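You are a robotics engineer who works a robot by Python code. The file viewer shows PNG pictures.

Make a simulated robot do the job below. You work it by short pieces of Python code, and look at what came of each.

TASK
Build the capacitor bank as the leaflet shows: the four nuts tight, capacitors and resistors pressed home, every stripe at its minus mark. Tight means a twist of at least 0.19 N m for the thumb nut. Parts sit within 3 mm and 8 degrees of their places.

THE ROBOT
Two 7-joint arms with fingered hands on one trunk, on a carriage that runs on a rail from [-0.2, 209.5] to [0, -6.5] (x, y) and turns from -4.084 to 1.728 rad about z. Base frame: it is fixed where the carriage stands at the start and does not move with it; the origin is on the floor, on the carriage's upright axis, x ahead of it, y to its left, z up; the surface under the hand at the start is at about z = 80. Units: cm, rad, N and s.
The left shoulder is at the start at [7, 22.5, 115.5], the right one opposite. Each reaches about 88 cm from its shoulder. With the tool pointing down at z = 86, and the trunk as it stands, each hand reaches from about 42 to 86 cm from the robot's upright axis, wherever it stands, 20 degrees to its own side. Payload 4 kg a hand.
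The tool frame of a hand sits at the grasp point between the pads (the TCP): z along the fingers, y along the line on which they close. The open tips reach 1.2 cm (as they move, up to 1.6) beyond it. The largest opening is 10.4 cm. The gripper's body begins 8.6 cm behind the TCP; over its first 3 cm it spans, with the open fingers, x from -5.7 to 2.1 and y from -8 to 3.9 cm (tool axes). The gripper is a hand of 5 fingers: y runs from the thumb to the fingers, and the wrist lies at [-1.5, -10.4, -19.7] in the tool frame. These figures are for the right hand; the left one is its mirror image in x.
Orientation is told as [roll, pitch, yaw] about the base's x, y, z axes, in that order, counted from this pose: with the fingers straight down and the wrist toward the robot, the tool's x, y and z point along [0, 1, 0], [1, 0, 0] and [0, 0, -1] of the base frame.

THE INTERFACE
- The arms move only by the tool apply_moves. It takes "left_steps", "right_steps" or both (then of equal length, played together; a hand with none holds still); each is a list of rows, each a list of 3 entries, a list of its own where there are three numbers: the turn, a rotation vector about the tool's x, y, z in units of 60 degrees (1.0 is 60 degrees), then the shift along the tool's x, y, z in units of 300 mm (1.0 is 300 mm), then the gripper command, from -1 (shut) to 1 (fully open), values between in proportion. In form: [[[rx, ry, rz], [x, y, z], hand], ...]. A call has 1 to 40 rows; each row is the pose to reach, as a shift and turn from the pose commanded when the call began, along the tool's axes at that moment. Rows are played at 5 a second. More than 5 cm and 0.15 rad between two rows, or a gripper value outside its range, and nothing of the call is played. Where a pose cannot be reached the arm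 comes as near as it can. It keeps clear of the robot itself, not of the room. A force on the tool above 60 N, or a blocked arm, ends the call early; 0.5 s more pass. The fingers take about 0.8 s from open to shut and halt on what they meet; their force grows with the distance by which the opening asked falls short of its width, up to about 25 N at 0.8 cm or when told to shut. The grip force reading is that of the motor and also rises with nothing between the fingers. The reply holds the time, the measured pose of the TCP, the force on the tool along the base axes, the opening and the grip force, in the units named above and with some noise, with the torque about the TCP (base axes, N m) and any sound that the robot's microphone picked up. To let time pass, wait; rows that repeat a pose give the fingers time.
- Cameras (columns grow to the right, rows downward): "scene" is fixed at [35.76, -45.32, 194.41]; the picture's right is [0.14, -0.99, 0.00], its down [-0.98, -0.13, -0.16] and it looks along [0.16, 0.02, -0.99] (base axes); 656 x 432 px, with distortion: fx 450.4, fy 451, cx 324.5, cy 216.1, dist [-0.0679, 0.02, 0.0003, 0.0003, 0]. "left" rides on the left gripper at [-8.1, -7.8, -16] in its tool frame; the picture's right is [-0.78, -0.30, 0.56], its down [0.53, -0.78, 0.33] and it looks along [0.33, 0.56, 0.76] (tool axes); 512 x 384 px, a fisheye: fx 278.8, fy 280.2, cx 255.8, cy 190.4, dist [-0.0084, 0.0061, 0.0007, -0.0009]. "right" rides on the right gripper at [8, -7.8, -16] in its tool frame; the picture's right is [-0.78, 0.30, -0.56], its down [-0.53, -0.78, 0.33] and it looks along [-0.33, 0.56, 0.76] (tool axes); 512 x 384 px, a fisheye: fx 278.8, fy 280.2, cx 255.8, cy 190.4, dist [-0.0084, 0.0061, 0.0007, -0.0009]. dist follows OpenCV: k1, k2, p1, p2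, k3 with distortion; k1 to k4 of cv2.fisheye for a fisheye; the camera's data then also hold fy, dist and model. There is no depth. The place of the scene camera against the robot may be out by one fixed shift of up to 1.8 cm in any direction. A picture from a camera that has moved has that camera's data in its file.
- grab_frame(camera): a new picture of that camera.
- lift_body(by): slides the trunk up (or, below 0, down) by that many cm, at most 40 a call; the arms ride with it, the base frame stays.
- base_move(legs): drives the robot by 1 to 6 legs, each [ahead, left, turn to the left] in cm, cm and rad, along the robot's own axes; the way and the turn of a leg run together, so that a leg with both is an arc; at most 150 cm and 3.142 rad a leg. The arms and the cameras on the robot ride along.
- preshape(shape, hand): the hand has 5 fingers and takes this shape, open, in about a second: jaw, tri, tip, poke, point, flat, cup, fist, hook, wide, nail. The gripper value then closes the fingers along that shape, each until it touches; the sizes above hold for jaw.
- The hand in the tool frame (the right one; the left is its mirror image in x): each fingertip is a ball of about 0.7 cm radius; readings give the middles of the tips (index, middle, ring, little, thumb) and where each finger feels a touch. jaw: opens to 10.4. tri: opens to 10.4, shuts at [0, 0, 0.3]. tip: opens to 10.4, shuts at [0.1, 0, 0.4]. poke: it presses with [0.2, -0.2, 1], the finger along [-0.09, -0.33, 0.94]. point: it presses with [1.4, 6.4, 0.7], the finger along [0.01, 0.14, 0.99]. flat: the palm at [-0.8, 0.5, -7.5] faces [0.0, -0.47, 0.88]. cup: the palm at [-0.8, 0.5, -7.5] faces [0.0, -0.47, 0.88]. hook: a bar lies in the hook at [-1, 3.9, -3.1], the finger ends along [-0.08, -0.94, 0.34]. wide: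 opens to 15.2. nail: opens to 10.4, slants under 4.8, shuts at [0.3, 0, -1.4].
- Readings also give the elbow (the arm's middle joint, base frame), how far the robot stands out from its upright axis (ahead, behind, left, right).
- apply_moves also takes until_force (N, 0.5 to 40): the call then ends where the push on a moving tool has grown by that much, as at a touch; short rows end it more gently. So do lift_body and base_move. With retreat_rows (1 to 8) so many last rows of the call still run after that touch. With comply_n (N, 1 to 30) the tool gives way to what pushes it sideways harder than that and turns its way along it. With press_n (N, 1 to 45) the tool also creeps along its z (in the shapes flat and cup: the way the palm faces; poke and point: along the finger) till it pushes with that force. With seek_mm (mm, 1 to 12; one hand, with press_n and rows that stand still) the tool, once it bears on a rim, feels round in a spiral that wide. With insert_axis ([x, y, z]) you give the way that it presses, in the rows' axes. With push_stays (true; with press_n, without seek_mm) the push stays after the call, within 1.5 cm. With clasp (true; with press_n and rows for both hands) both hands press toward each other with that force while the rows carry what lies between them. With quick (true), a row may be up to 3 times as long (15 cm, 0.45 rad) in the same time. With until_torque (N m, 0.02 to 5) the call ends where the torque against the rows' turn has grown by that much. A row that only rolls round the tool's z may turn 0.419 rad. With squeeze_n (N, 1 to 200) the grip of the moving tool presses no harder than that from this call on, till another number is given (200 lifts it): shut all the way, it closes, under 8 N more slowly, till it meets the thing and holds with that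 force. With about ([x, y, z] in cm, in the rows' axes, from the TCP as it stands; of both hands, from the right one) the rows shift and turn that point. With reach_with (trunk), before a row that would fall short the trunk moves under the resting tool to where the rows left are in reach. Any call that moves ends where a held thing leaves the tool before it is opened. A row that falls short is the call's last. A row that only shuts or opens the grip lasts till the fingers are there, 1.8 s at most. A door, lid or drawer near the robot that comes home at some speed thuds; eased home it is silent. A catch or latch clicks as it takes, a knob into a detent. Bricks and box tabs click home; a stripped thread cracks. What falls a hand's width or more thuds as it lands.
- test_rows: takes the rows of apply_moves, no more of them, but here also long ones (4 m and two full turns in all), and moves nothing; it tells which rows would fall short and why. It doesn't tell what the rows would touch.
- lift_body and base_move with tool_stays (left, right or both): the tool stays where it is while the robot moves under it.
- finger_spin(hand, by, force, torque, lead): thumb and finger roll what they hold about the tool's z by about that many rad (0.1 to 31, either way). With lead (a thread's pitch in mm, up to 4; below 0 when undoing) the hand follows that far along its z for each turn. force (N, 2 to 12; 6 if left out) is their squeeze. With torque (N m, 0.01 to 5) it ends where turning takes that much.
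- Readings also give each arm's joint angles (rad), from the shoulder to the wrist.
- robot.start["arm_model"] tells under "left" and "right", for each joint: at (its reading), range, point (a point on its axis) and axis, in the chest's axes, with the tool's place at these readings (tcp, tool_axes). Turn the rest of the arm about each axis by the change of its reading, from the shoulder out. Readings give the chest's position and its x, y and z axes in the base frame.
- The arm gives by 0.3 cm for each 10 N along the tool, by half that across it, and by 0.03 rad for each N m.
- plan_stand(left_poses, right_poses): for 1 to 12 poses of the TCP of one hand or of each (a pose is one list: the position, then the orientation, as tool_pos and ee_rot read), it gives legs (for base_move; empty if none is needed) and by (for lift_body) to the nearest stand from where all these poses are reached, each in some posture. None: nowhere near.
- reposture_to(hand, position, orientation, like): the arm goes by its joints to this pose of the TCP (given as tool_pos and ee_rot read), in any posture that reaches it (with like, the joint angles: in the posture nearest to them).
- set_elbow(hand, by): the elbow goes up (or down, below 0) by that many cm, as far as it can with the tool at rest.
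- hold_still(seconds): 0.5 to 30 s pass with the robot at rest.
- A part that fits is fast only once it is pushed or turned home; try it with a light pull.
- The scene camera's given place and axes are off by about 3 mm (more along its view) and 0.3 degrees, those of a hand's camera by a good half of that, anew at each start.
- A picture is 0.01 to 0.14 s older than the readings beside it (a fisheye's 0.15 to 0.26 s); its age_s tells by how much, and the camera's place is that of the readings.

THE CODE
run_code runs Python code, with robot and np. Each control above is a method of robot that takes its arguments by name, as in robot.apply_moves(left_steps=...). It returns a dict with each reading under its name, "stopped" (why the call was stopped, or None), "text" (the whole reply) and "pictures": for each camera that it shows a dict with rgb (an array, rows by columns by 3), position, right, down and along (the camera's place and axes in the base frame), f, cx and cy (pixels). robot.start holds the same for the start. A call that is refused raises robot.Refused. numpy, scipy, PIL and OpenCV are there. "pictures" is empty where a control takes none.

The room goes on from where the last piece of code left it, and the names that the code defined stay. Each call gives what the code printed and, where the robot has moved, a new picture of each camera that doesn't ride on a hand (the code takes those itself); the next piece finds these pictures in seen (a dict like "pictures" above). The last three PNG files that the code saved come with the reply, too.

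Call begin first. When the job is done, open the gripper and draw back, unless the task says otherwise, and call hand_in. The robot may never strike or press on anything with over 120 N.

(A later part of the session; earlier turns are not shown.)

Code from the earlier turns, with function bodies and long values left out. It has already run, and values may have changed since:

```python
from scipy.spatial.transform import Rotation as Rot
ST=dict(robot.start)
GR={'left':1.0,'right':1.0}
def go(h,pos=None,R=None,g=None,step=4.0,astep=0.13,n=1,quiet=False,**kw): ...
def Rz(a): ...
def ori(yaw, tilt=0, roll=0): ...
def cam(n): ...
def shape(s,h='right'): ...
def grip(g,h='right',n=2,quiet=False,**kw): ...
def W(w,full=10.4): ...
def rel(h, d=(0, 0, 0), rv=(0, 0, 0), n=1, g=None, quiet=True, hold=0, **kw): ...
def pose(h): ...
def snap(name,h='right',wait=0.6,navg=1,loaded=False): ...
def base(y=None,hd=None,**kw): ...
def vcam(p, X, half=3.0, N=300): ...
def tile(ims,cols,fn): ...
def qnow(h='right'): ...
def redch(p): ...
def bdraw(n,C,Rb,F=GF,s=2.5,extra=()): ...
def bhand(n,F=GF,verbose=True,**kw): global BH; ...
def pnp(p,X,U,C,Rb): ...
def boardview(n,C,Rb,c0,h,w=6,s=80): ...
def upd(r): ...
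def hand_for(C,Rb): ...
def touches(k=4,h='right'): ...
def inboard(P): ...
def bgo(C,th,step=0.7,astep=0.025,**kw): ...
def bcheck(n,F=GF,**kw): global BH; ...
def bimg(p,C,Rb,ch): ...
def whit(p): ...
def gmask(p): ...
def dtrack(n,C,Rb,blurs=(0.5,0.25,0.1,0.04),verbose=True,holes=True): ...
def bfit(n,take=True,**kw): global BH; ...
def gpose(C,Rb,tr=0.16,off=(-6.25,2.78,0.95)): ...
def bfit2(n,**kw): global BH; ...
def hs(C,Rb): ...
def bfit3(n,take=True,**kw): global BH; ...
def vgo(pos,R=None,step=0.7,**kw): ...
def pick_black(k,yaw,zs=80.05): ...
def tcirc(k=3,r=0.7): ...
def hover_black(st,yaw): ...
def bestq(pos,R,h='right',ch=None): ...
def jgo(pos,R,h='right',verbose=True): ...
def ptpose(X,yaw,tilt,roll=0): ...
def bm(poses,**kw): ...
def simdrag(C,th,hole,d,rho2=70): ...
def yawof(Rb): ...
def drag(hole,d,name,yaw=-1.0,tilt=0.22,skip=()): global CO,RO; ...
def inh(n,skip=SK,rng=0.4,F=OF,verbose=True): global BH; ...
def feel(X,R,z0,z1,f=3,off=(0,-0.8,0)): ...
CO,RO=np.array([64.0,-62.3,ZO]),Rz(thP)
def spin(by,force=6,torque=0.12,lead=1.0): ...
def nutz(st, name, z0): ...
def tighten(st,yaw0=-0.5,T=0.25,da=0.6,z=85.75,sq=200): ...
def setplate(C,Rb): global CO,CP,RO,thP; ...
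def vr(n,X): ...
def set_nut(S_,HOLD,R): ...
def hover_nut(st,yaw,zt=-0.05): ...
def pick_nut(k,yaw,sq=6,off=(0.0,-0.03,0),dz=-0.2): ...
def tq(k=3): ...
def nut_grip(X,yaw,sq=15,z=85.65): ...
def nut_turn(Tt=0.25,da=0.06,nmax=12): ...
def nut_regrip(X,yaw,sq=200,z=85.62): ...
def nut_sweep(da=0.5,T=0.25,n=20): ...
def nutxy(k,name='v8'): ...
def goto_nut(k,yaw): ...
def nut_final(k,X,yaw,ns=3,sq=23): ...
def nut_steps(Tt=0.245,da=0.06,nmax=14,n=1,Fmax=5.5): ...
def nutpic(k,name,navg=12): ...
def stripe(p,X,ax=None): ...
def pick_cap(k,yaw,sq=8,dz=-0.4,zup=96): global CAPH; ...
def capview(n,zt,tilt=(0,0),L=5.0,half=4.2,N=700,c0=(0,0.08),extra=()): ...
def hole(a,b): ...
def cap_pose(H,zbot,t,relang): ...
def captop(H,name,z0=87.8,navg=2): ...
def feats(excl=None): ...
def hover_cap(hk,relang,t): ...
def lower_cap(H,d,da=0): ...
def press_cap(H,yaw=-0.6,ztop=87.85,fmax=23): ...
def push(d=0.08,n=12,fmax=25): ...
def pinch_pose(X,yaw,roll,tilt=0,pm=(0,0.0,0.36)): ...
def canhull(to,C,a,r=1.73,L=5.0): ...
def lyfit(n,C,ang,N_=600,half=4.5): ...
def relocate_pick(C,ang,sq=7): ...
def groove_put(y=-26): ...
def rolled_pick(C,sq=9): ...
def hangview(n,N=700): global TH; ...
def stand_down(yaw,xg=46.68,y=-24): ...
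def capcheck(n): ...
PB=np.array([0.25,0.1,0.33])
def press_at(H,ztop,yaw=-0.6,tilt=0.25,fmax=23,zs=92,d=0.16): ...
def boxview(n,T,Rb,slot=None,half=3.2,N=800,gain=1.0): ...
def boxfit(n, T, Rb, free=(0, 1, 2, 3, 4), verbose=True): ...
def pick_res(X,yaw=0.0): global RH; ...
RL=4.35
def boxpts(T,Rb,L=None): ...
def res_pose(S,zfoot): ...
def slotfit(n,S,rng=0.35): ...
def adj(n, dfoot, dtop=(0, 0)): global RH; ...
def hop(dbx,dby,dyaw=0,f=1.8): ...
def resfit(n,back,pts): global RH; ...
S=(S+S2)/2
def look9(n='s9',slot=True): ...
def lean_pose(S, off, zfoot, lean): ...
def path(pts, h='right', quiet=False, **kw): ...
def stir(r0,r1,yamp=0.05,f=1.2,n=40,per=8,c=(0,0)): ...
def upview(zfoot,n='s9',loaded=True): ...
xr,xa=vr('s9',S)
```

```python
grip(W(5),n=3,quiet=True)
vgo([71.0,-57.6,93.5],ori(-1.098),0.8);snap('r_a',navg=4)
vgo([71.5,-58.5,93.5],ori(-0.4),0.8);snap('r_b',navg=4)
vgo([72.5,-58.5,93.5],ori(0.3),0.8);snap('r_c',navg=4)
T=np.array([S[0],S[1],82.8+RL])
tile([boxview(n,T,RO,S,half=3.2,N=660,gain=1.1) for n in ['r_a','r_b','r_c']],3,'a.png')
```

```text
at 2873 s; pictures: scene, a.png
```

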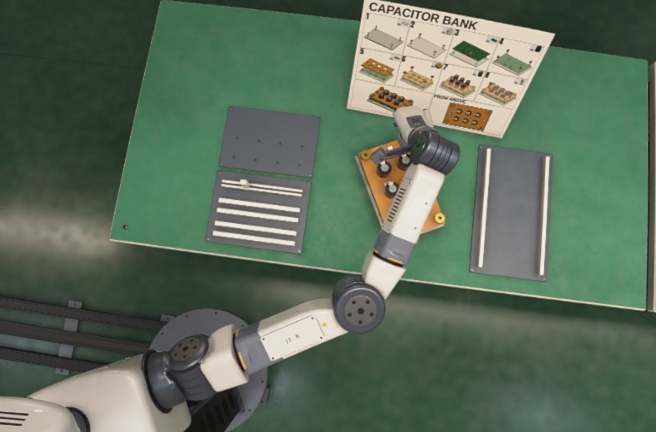

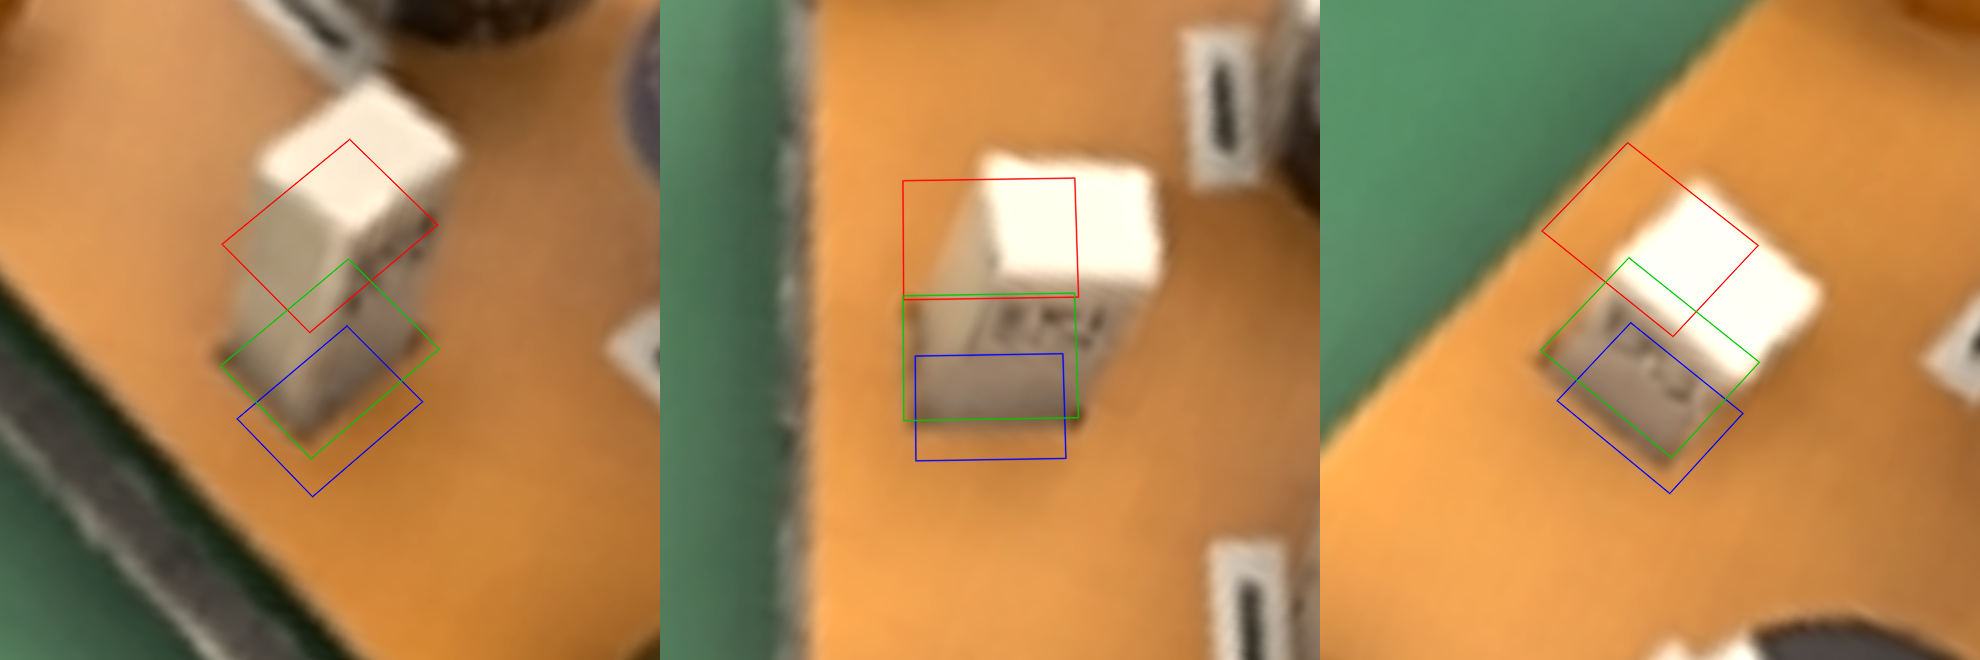

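```python
def leanR(l): return Rot.from_rotvec(np.cross([0,0,1.],RO@np.r_[l,0])).as_matrix()
grip(W(2.6),n=3,quiet=True)
Rl=leanR((0.07,-0.24));R=Rl@ori(-1.098);Sm=S+[0,0,-0.15]
P=Sm+Rl[:,2]*2.3-R@np.array([0.08,-0.03,0.38])
vgo(P+[0,0,4.5],R,0.8);vgo(P+[0,0,2],R,0.5)
snap('r_a',navg=4)
T=Sm+Rl[:,2]*3.1
tile([boxview('r_a',T,Rl@RO,S,half=3.2,N=800,gain=1.1)],1,'a.png');print(P)
```

```text
[ 71.18415725 -57.44472337  86.67560737]
at 2882 s; pictures: scene, a.png
```

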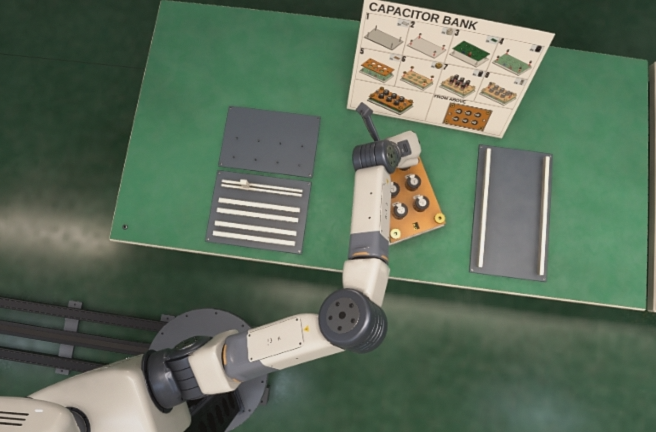

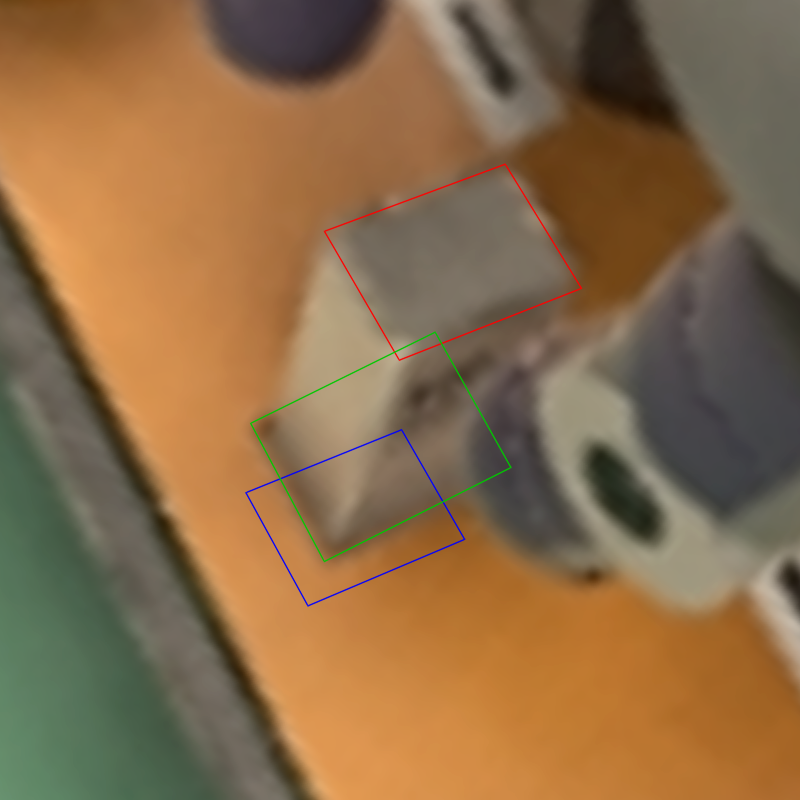

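```python
vgo(P,R,0.25,until_force=2.5)
grip(W(1.6),n=3,quiet=True,squeeze_n=3.5);grip(-1,n=3,squeeze_n=3.5)
print(ST.get('right_touch'))
R1=ori(-1.098);P1=Sm+[0,0,2.3+0.25]-R1@np.array([0.08,-0.03,0.38])
r=go('right',P1,R1,step=0.1,astep=0.03,quiet=False,until_force=4)
upview(83.05,loaded=False)
```

```text
w 0.59 f 3.0 [[0.14, 1.15, 0.36], [-0.82, -0.32, -5.13], [-2.54, -0.69, -6.0], [-3.72, -0.68, -6.65], [-0.01, -1.2, 0.31]] [-0.9, 0.5, -0.9] {'right_touch': [[0.08, 0.59, 0.42], None, None, None, [-0.05, -0.65, 0.39]]}
[[0.08, 0.59, 0.42], None, None, None, [-0.05, -0.65, 0.39]]
t=2889.8 | r [71.67, -57.05, 87.03] [0.006, -0.006, -1.099] F[-0.7, 0.7, -0.1] T[0.0, 0.02, -0.01] w0.48 g3.5  {'right_touch': [[0.08, 0.59, 0.4], None, None, None, [0.04, -0.54, 0.32]]}
pinch centre in plate axes [0.1  0.09 2.42]
tcp [ 0.08 -0.03  2.75] [[ 0.  1.  0.]
 [ 1. -0.  0.]
 [ 0.  0. -1.]] [-0.3, 0.5, -0.3]
at 2890 s; pictures: scene, a.png
```

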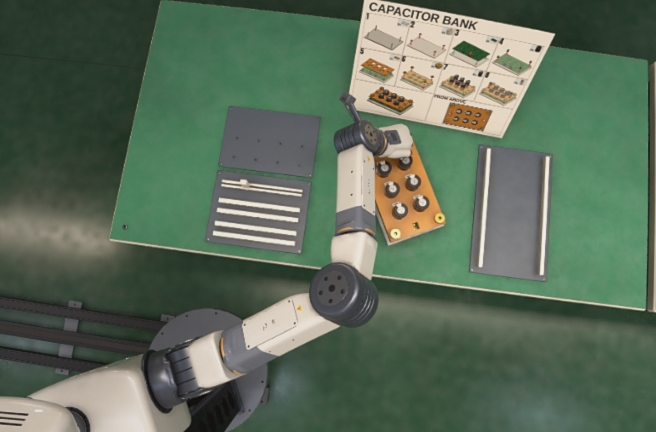

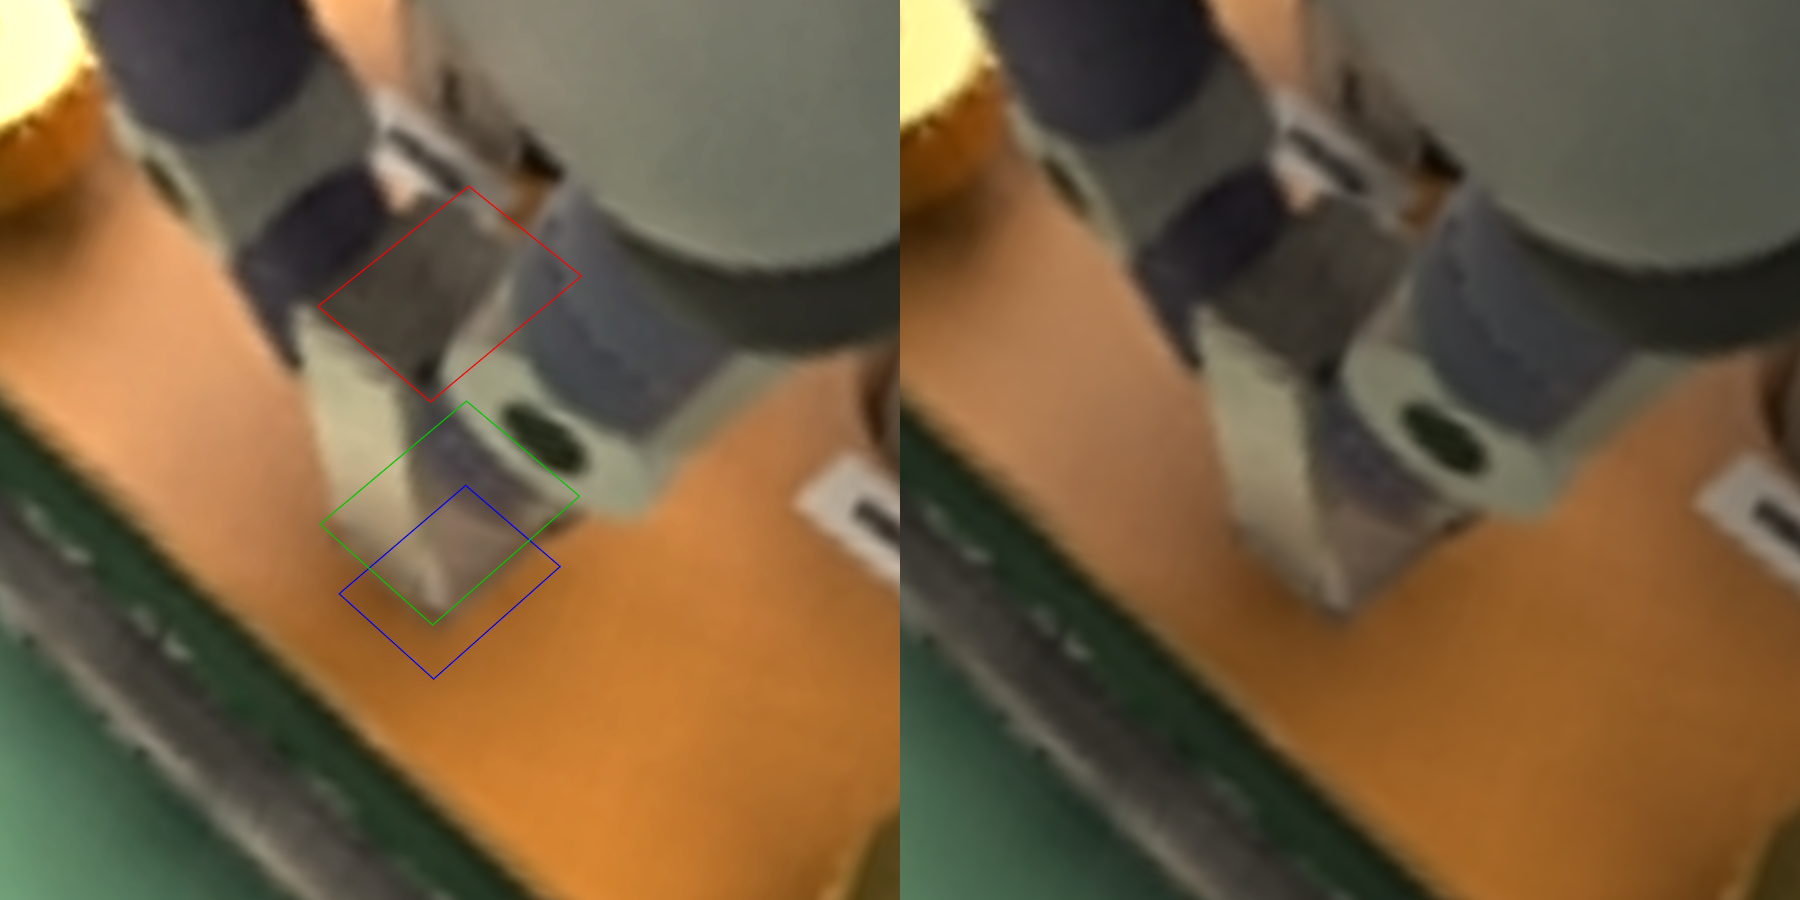

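```python
rel('right',RO@[-0.13,-0.14,0],n=2,hold=1)
upview(83.05,loaded=True);import shutil;shutil.copy('a.png','b.png')
r=rel('right',(0,0,-0.9),n=18,until_force=2.2,quiet=False)
upview(82.8,loaded=True)
```

```text
pinch centre in plate axes [0.1  0.01 2.38]
tcp [ 0.05 -0.1   2.76] [[ 0.    1.    0.01]
 [ 1.   -0.    0.01]
 [ 0.01  0.01 -1.  ]] [0.3, -0.3, 0.5]
t=2894.8 STOP: stopped in row 13 (right hand): the force on the tool changed by as much as was asked; the commanded pose now lies on the row's line, as far along as the tool got | r [71.63, -57.03, 86.65] [0.006, -0.006, -1.099] F[-0.5, -0.2, 1.0] T[0.02, 0.0, -0.01] w0.48 g3.0  {'right_touch': [[0.07, 0.58, 0.39], None, None, None, [0.14, -0.54, 0.31]]}
pinch centre in plate axes [ 0.05 -0.04  2.03]
tcp [ 0.04 -0.15  2.4 ] [[ 0.    1.    0.01]
 [ 1.   -0.    0.01]
 [ 0.01  0.01 -1.  ]] [0.1, 1.1, 0.6]
at 2895 s; pictures: scene, b.png, a.png
```

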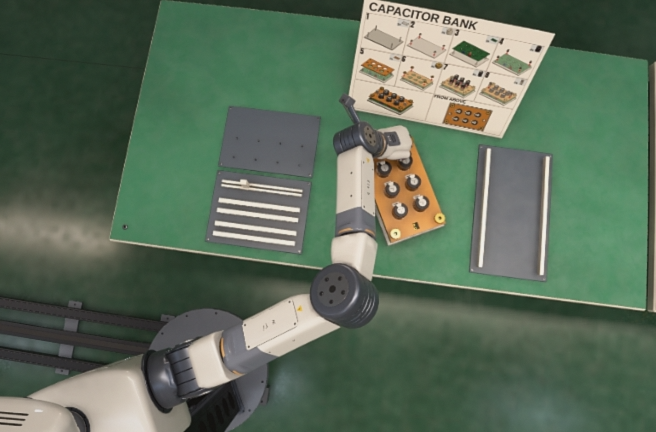

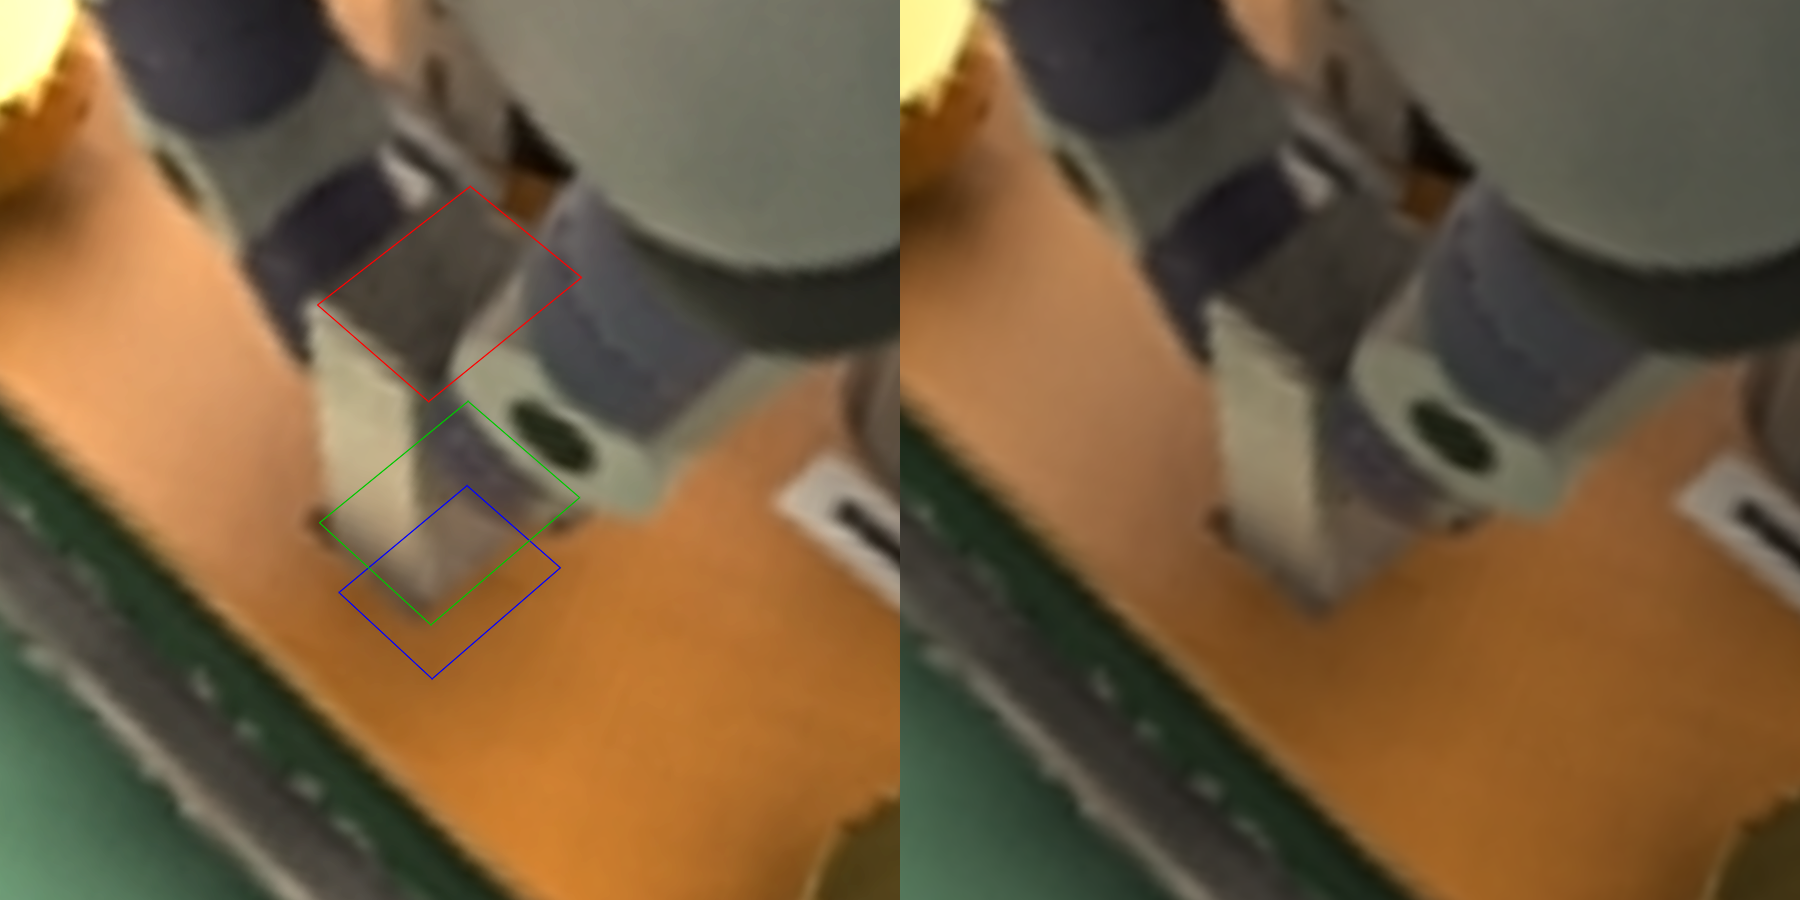

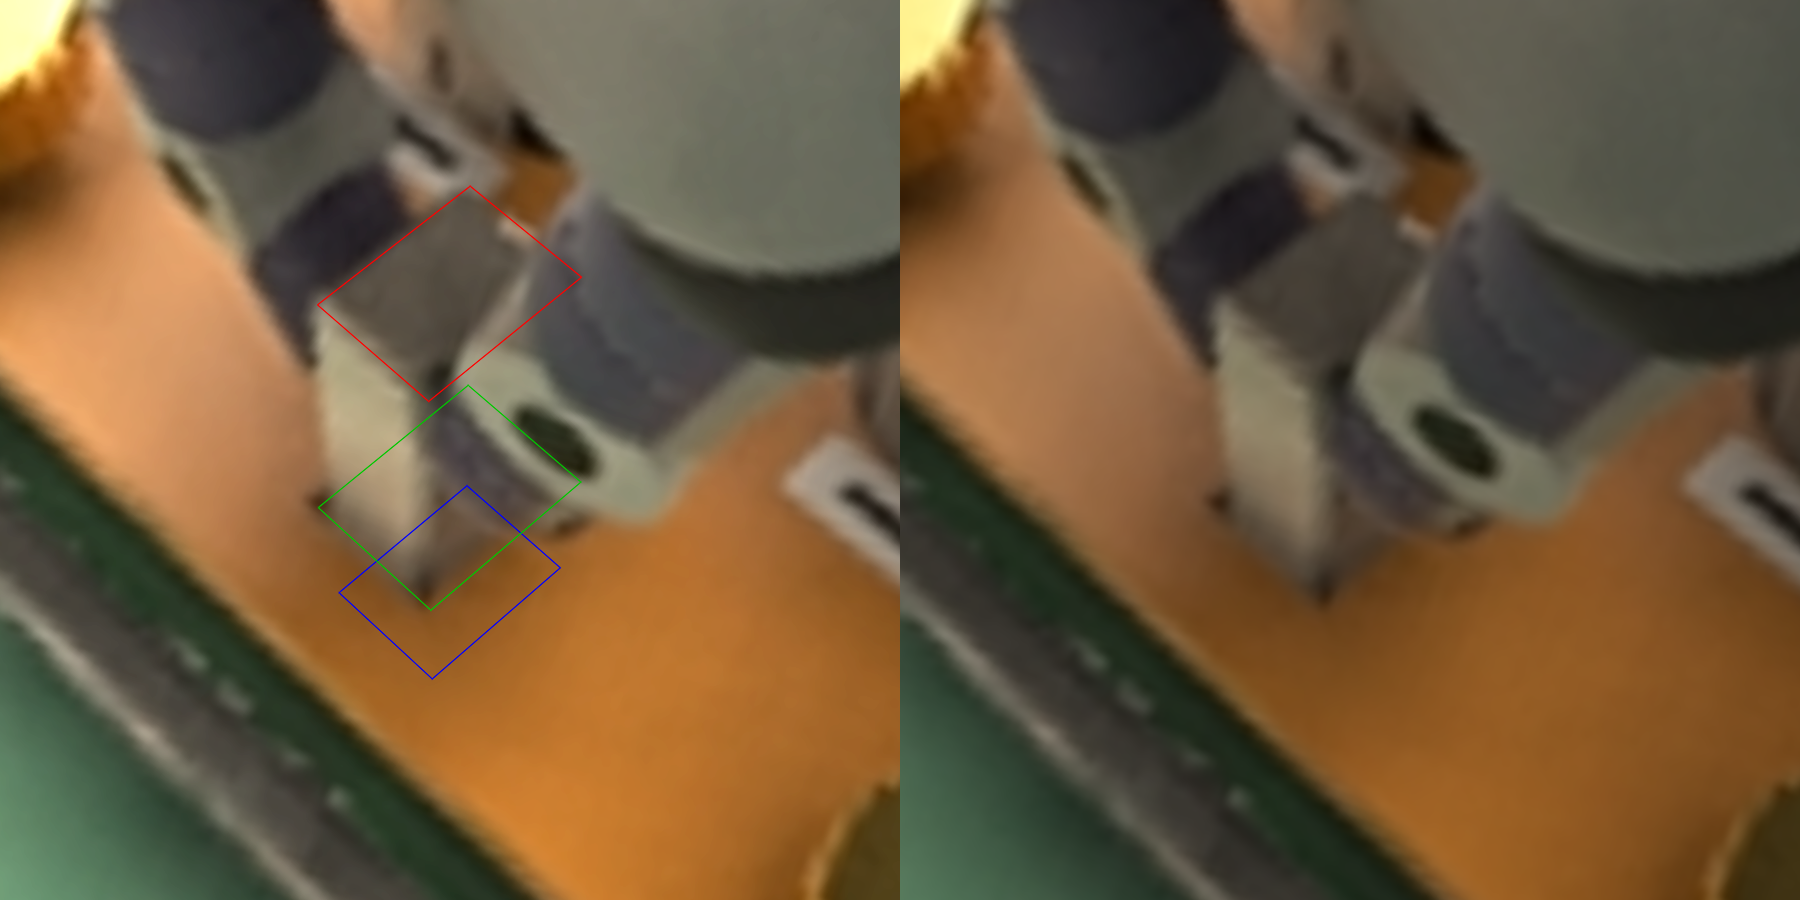

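```python
def zavg(n=6):
    zs=[];fs=[]
    for i in range(n):
        r=robot.hold_still(seconds=0.5);upd(r);zs.append(r['right_tool_pos']);fs.append(r['right_contact_force'])
    return np.mean(zs,0).round(2),np.mean(fs,0).round(1)
print(zavg(4))
stir(0.05,0.14,yamp=0.03,f=1.8,n=25,c=(0.03,0.03))
print(zavg(4))
upview(82.8,loaded=True)
```

```text
(array([ 71.64, -57.04,  86.66]), array([-0.1, -0.4,  0.2]))
t=2902.7 | r [71.49, -57.2, 86.59] [0.004, -0.008, -1.104] F[1.0, -0.2, 2.2] T[0.0, -0.01, -0.01] w0.30 g3.8  {'right_touch': [[0.13, 0.64, 0.39], None, None, None, [-0.07, -0.67, 0.29]]}
(array([ 71.56, -57.05,  86.63]), array([-0. , -0.1,  2.5]))
pinch centre in plate axes [ 0.03 -0.18  1.99]
tcp [ 0.02 -0.23  2.35] [[-0.    1.    0.01]
 [ 1.    0.    0.  ]
 [ 0.    0.01 -1.  ]] [-0.2, -1.0, 2.1]
at 2905 s; pictures: scene, a.png
```

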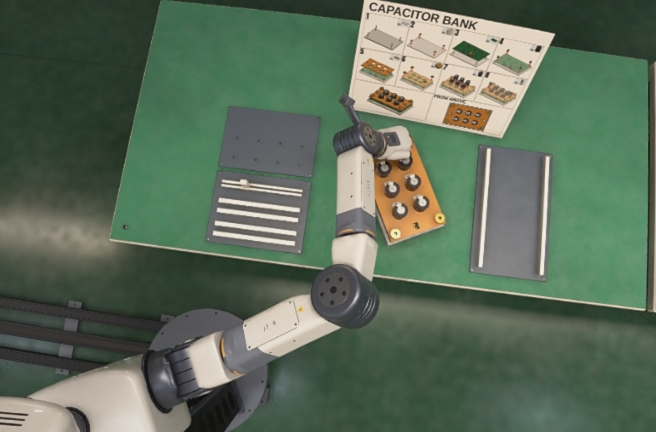

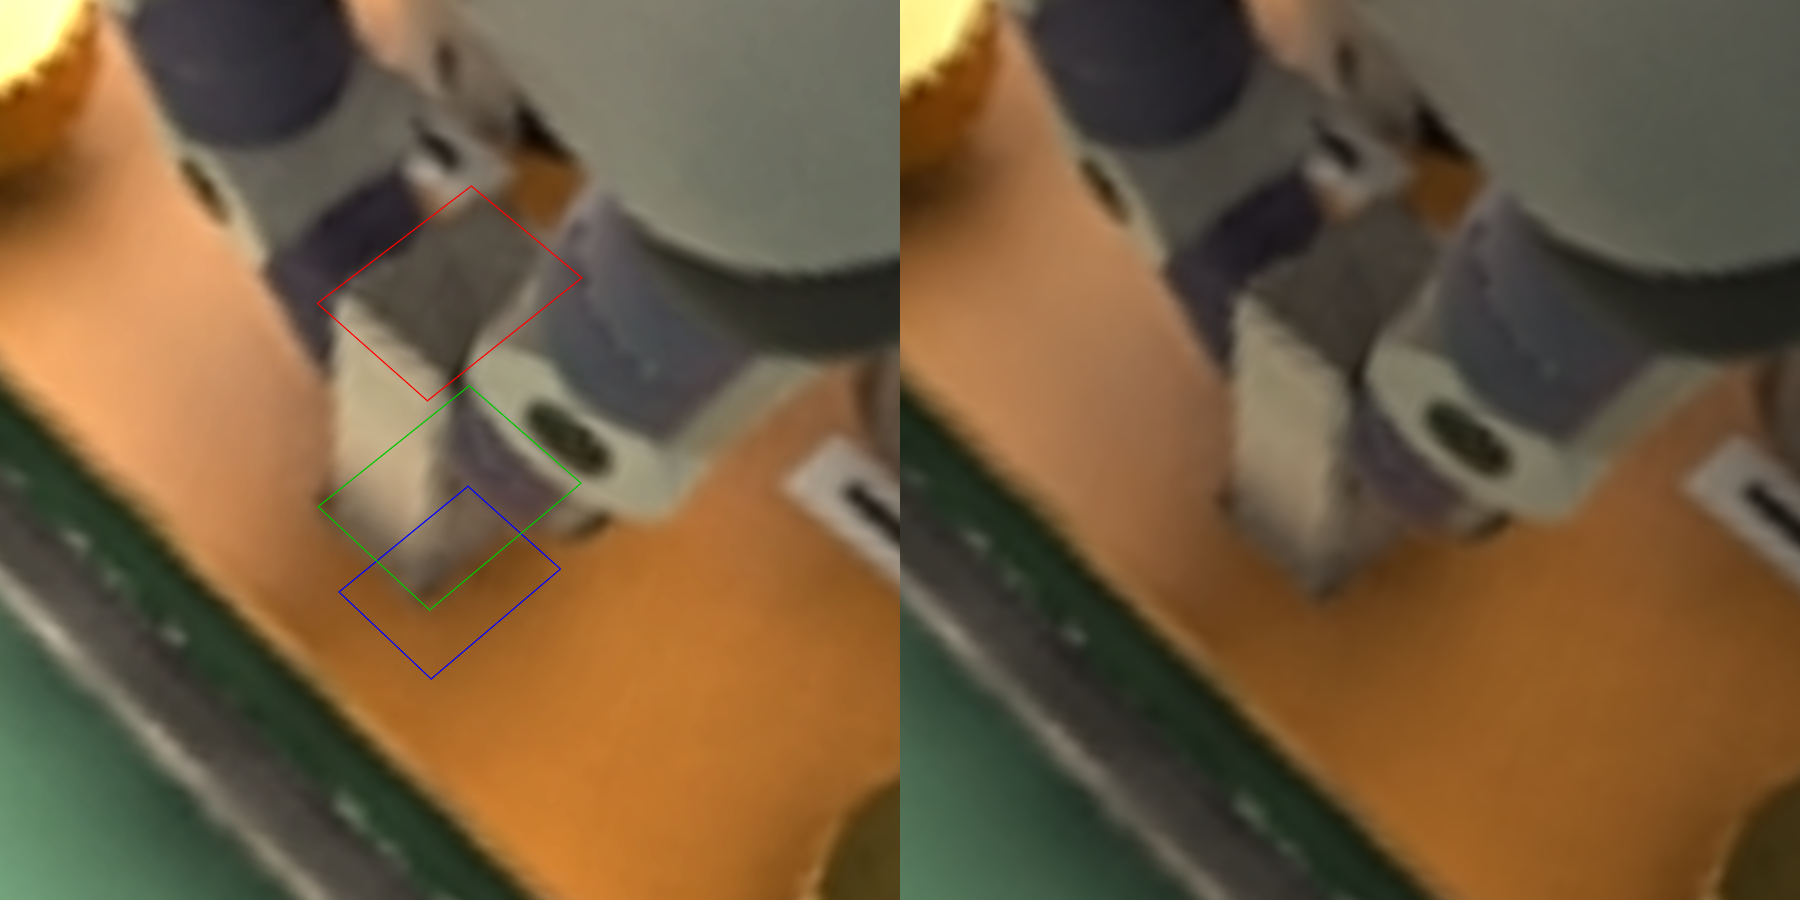

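```python
rel('right',RO@[0.06,0.1,0.08],n=2,hold=1)
grip(W(1.4),n=4,quiet=True);grip(W(3.0),n=3,quiet=True)
vgo([71.5,-57.2,90.5],ori(-1.098),0.6)
grip(W(5),n=3,quiet=True)
def threeviews(zf=82.8,yaws=(-1.098,-0.4,0.3),offs=((-0.7,-0.7),(-0.2,-1.6),(0.8,-1.6))):
    for n,y,o in zip(['r_a','r_b','r_c'],yaws,offs):
        vgo([S[0]+o[0],S[1]+o[1],93.5],ori(y),0.8);snap(n,navg=4)
    T=np.array([S[0],S[1],zf+RL])
    tile([boxview(n,T,RO,S,half=3.2,N=660,gain=1.1) for n in ['r_a','r_b','r_c']],3,'a.png')
threeviews()
```

```text
at 2922 s; pictures: scene, a.png
```

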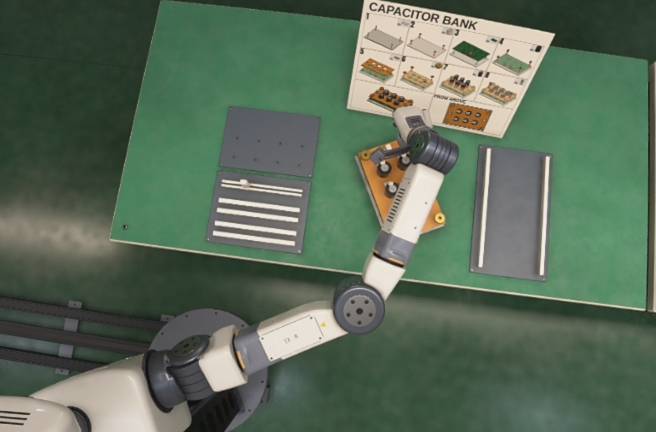

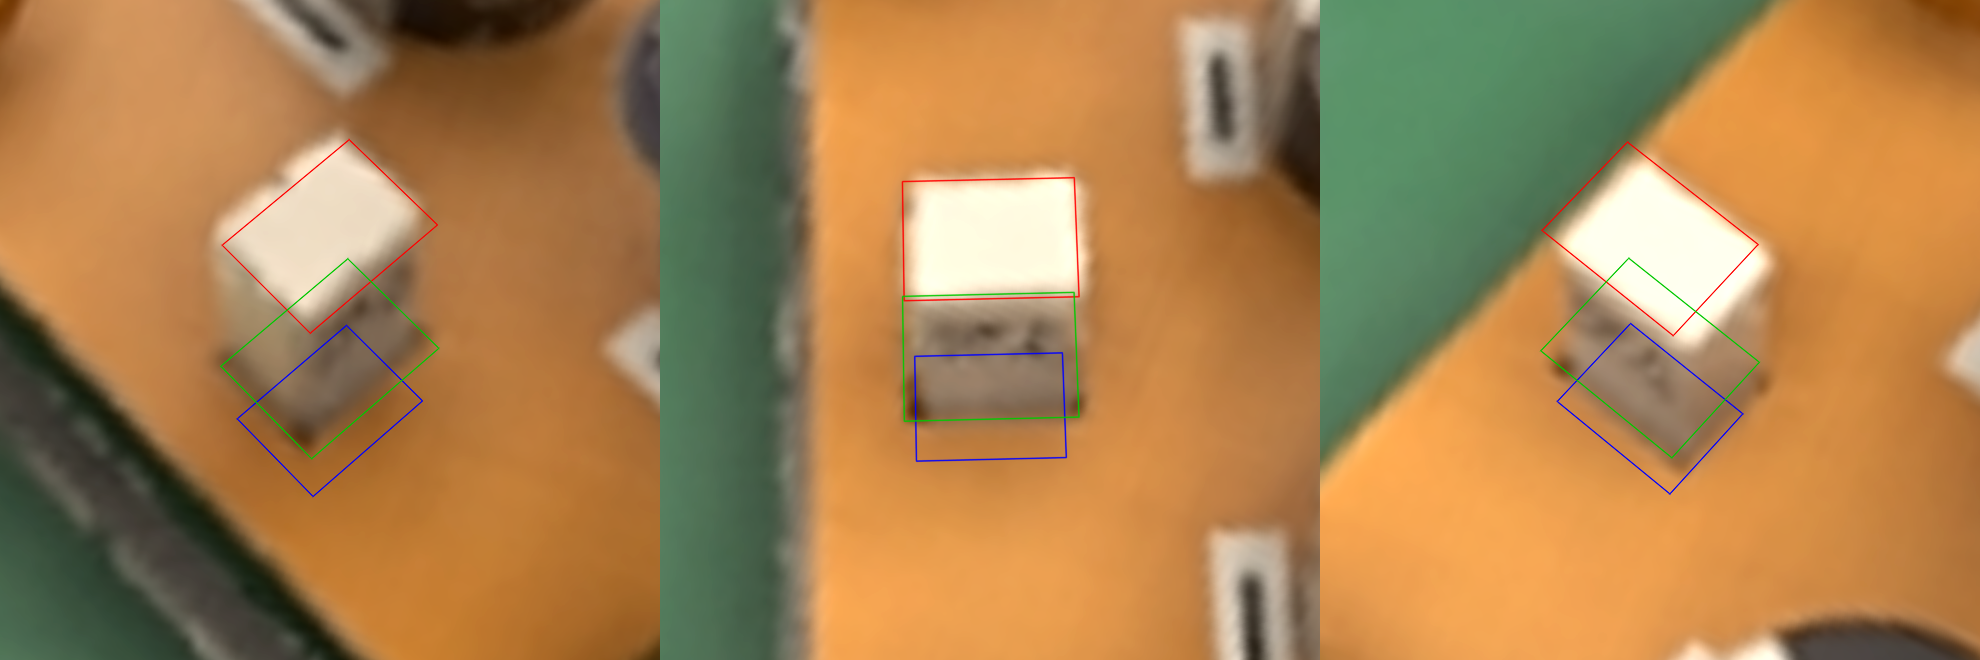

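```python
vgo([S[0],S[1],94],ori(-0.6),0.8)
shape('poke')
print(PB,GR)
press_at(S,87.15,yaw=-0.6,tilt=0.25,fmax=22,zs=92,d=0.14)
```

```text
poke 0.01 [[0.19, 0.45, 0.53], [-0.97, -0.37, -4.11], [-2.57, -0.75, -5.1], [-3.99, -0.87, -5.52], [1.14, -0.03, -3.82]]
[0.25 0.1  0.33] {'left': 1.0, 'right': 1.0}
t=2934.8 STOP: stopped in row 17 (right hand): the force on the tool changed by as much as was asked; the commanded pose now lies on the row's line, as far along as the tool got | r [71.27, -56.97, 88.05] [0.001, -0.252, -0.597] F[-0.1, 1.0, 2.2] T[0.01, 0.0, 0.02] w0.01 g0.0  {'right_touch': [[0.51, 0.43, 1.16], None, None, None, None]}
[(88.02, 86.97, 3.2), (88.09, 87.05, 4.8), (87.94, 86.92, 4.6), (87.94, 86.82, 6.3), (87.88, 86.84, 6.2), (87.63, 86.5, 4.0), (87.61, 86.52, 6.8), (87.59, 86.57, 9.0), (87.53, 86.56, 10.4), (87.44, 86.52, 10.6), (87.43, 86.45, 12.0), (87.47, 86.49, 13.4), (87.44, 86.36, 15.6), (87.52, 86.46, 17.3), (87.52, 86.53, 19.4), (87.51, 86.49, 20.3), (87.43, 86.37, 21.8), (87.38, 86.25, 25.3)] [-4.4  1.5 25.3] [[0.43, 0.77, 1.13], None, None, None, None] [0.18, 0.3, 0.35]
t=2956.0 STOP: stopped in row 17 (right hand): the force on the tool changed by as much as was asked; the commanded pose now lies on the row's line, as far along as the tool got | r [71.4, -57.11, 87.72] [0.0, -0.244, -0.6] F[0.0, 0.0, -0.1] T[-0.04, 0.0, 0.02] w0.01 g0.0  
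PRESSED: top was 87.03 now 86.7 None
at 2957 s; pictures: scene
```

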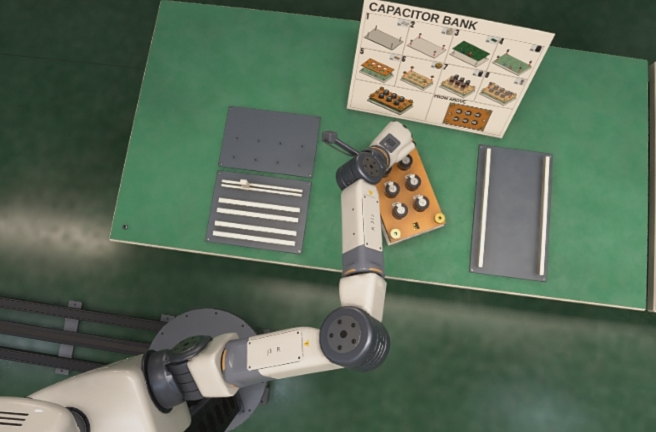

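```python
vgo([S[0],S[1],94],ori(-0.6),0.8)
shape('tip');grip(W(5),n=3,quiet=True)
threeviews(82.15)
```

```text
tip 9.69 [[0.02, 5.65, 0.26], [-0.95, -0.38, -4.69], [-2.55, -0.78, -5.38], [-3.69, -0.74, -6.13], [-0.01, -5.63, 0.27]]
at 2972 s; pictures: scene, a.png
```

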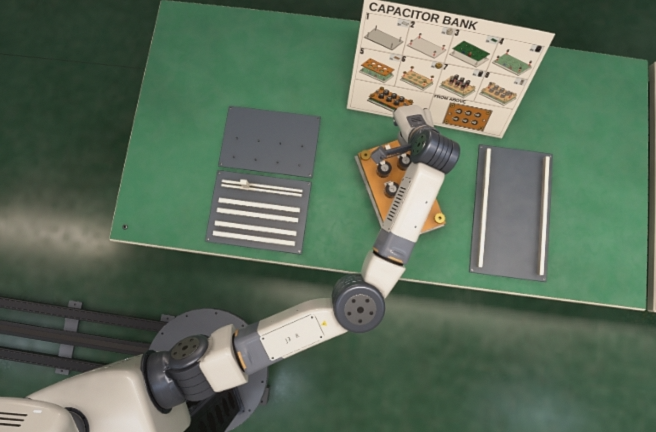

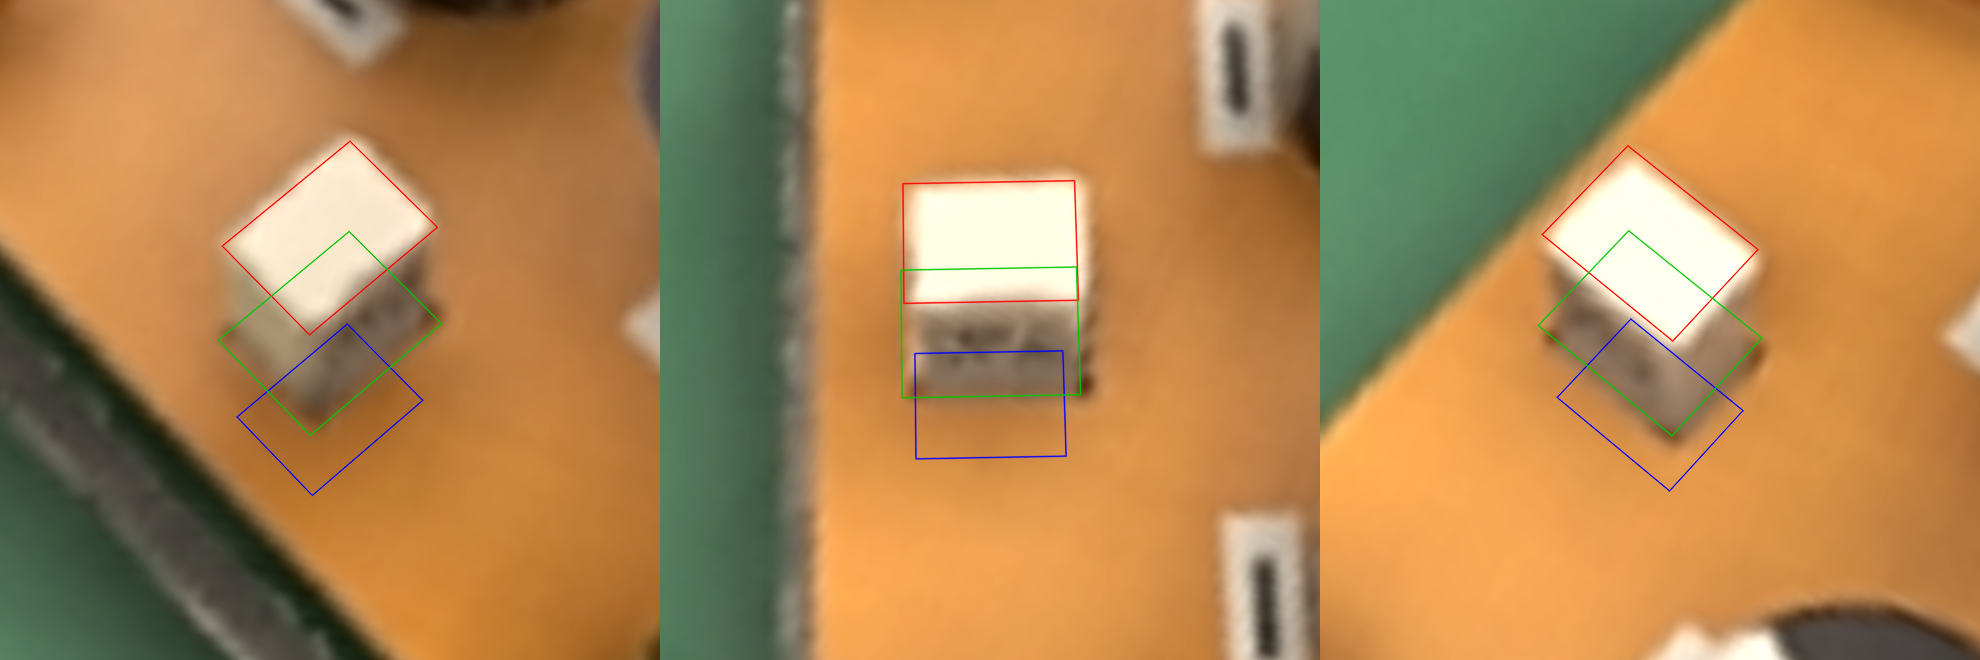

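```python
vgo([69,-57,97],ori(0.0),1.0)
base(y=20,hd=0.4)
print(pose('right'),qnow())
```

```text
t=2976.8 | l [26.8, 69.44, 107.72] [-0.001, 0.002, 0.696] F[0.4, 0.5, 0.4] T[0.01, 0.0, -0.01] w10.38 g0.1 | r [63.94, -36.1, 96.86] [-0.001, 0.0, -0.087] F[0.3, 0.6, 1.2] T[-0.01, 0.02, 0.03] w5.02 g0.0  
[0.15, 20.16, 0.403] [-0.01, 20.18, 102.71]
(array([ 63.95, -36.08,  96.86]), array([[ 0.08689025,  0.99621789, -0.00008689],
       [ 0.99621739, -0.08689029, -0.00099622],
       [-0.001     ,  0.        , -0.9999995 ]])) [ 0.611  1.969 -0.682  1.216  1.951 -1.011 -0.11 ]
at 2977 s; pictures: scene
```

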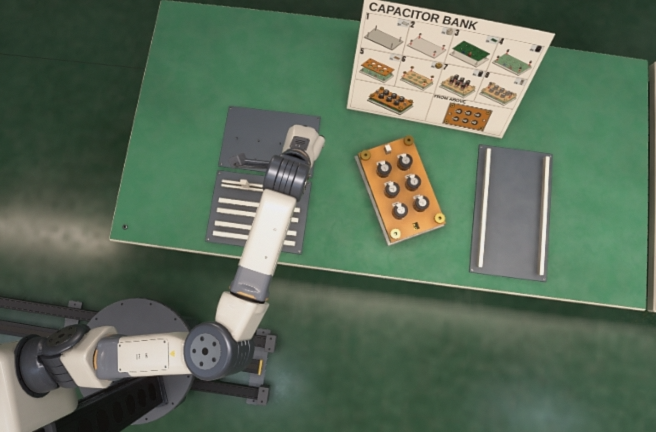

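```python
X1=np.array([58.55,-22.35,85.7])
jgo([58.5,-23.5,94],ori(0.7))
vgo([58.5,-23.5,92.5],ori(0.7),0.6);snap('q_b',navg=4)
vgo([58.0,-23.0,92],ori(0.0),0.6);snap('q_a',navg=4)
Rb0=Rz(0.03)
tile([boxview(n,X1,Rb0,None,half=3.2,N=800,gain=1.0) for n in ['q_a','q_b']],2,'a.png')
```

```text
jgo None [58.58, -23.48, 94.05] [ 0.998  1.957 -0.937  1.518  2.183 -1.168 -0.723] [19.75, -30.84, 109.9]
at 2985 s; pictures: scene, a.png
```

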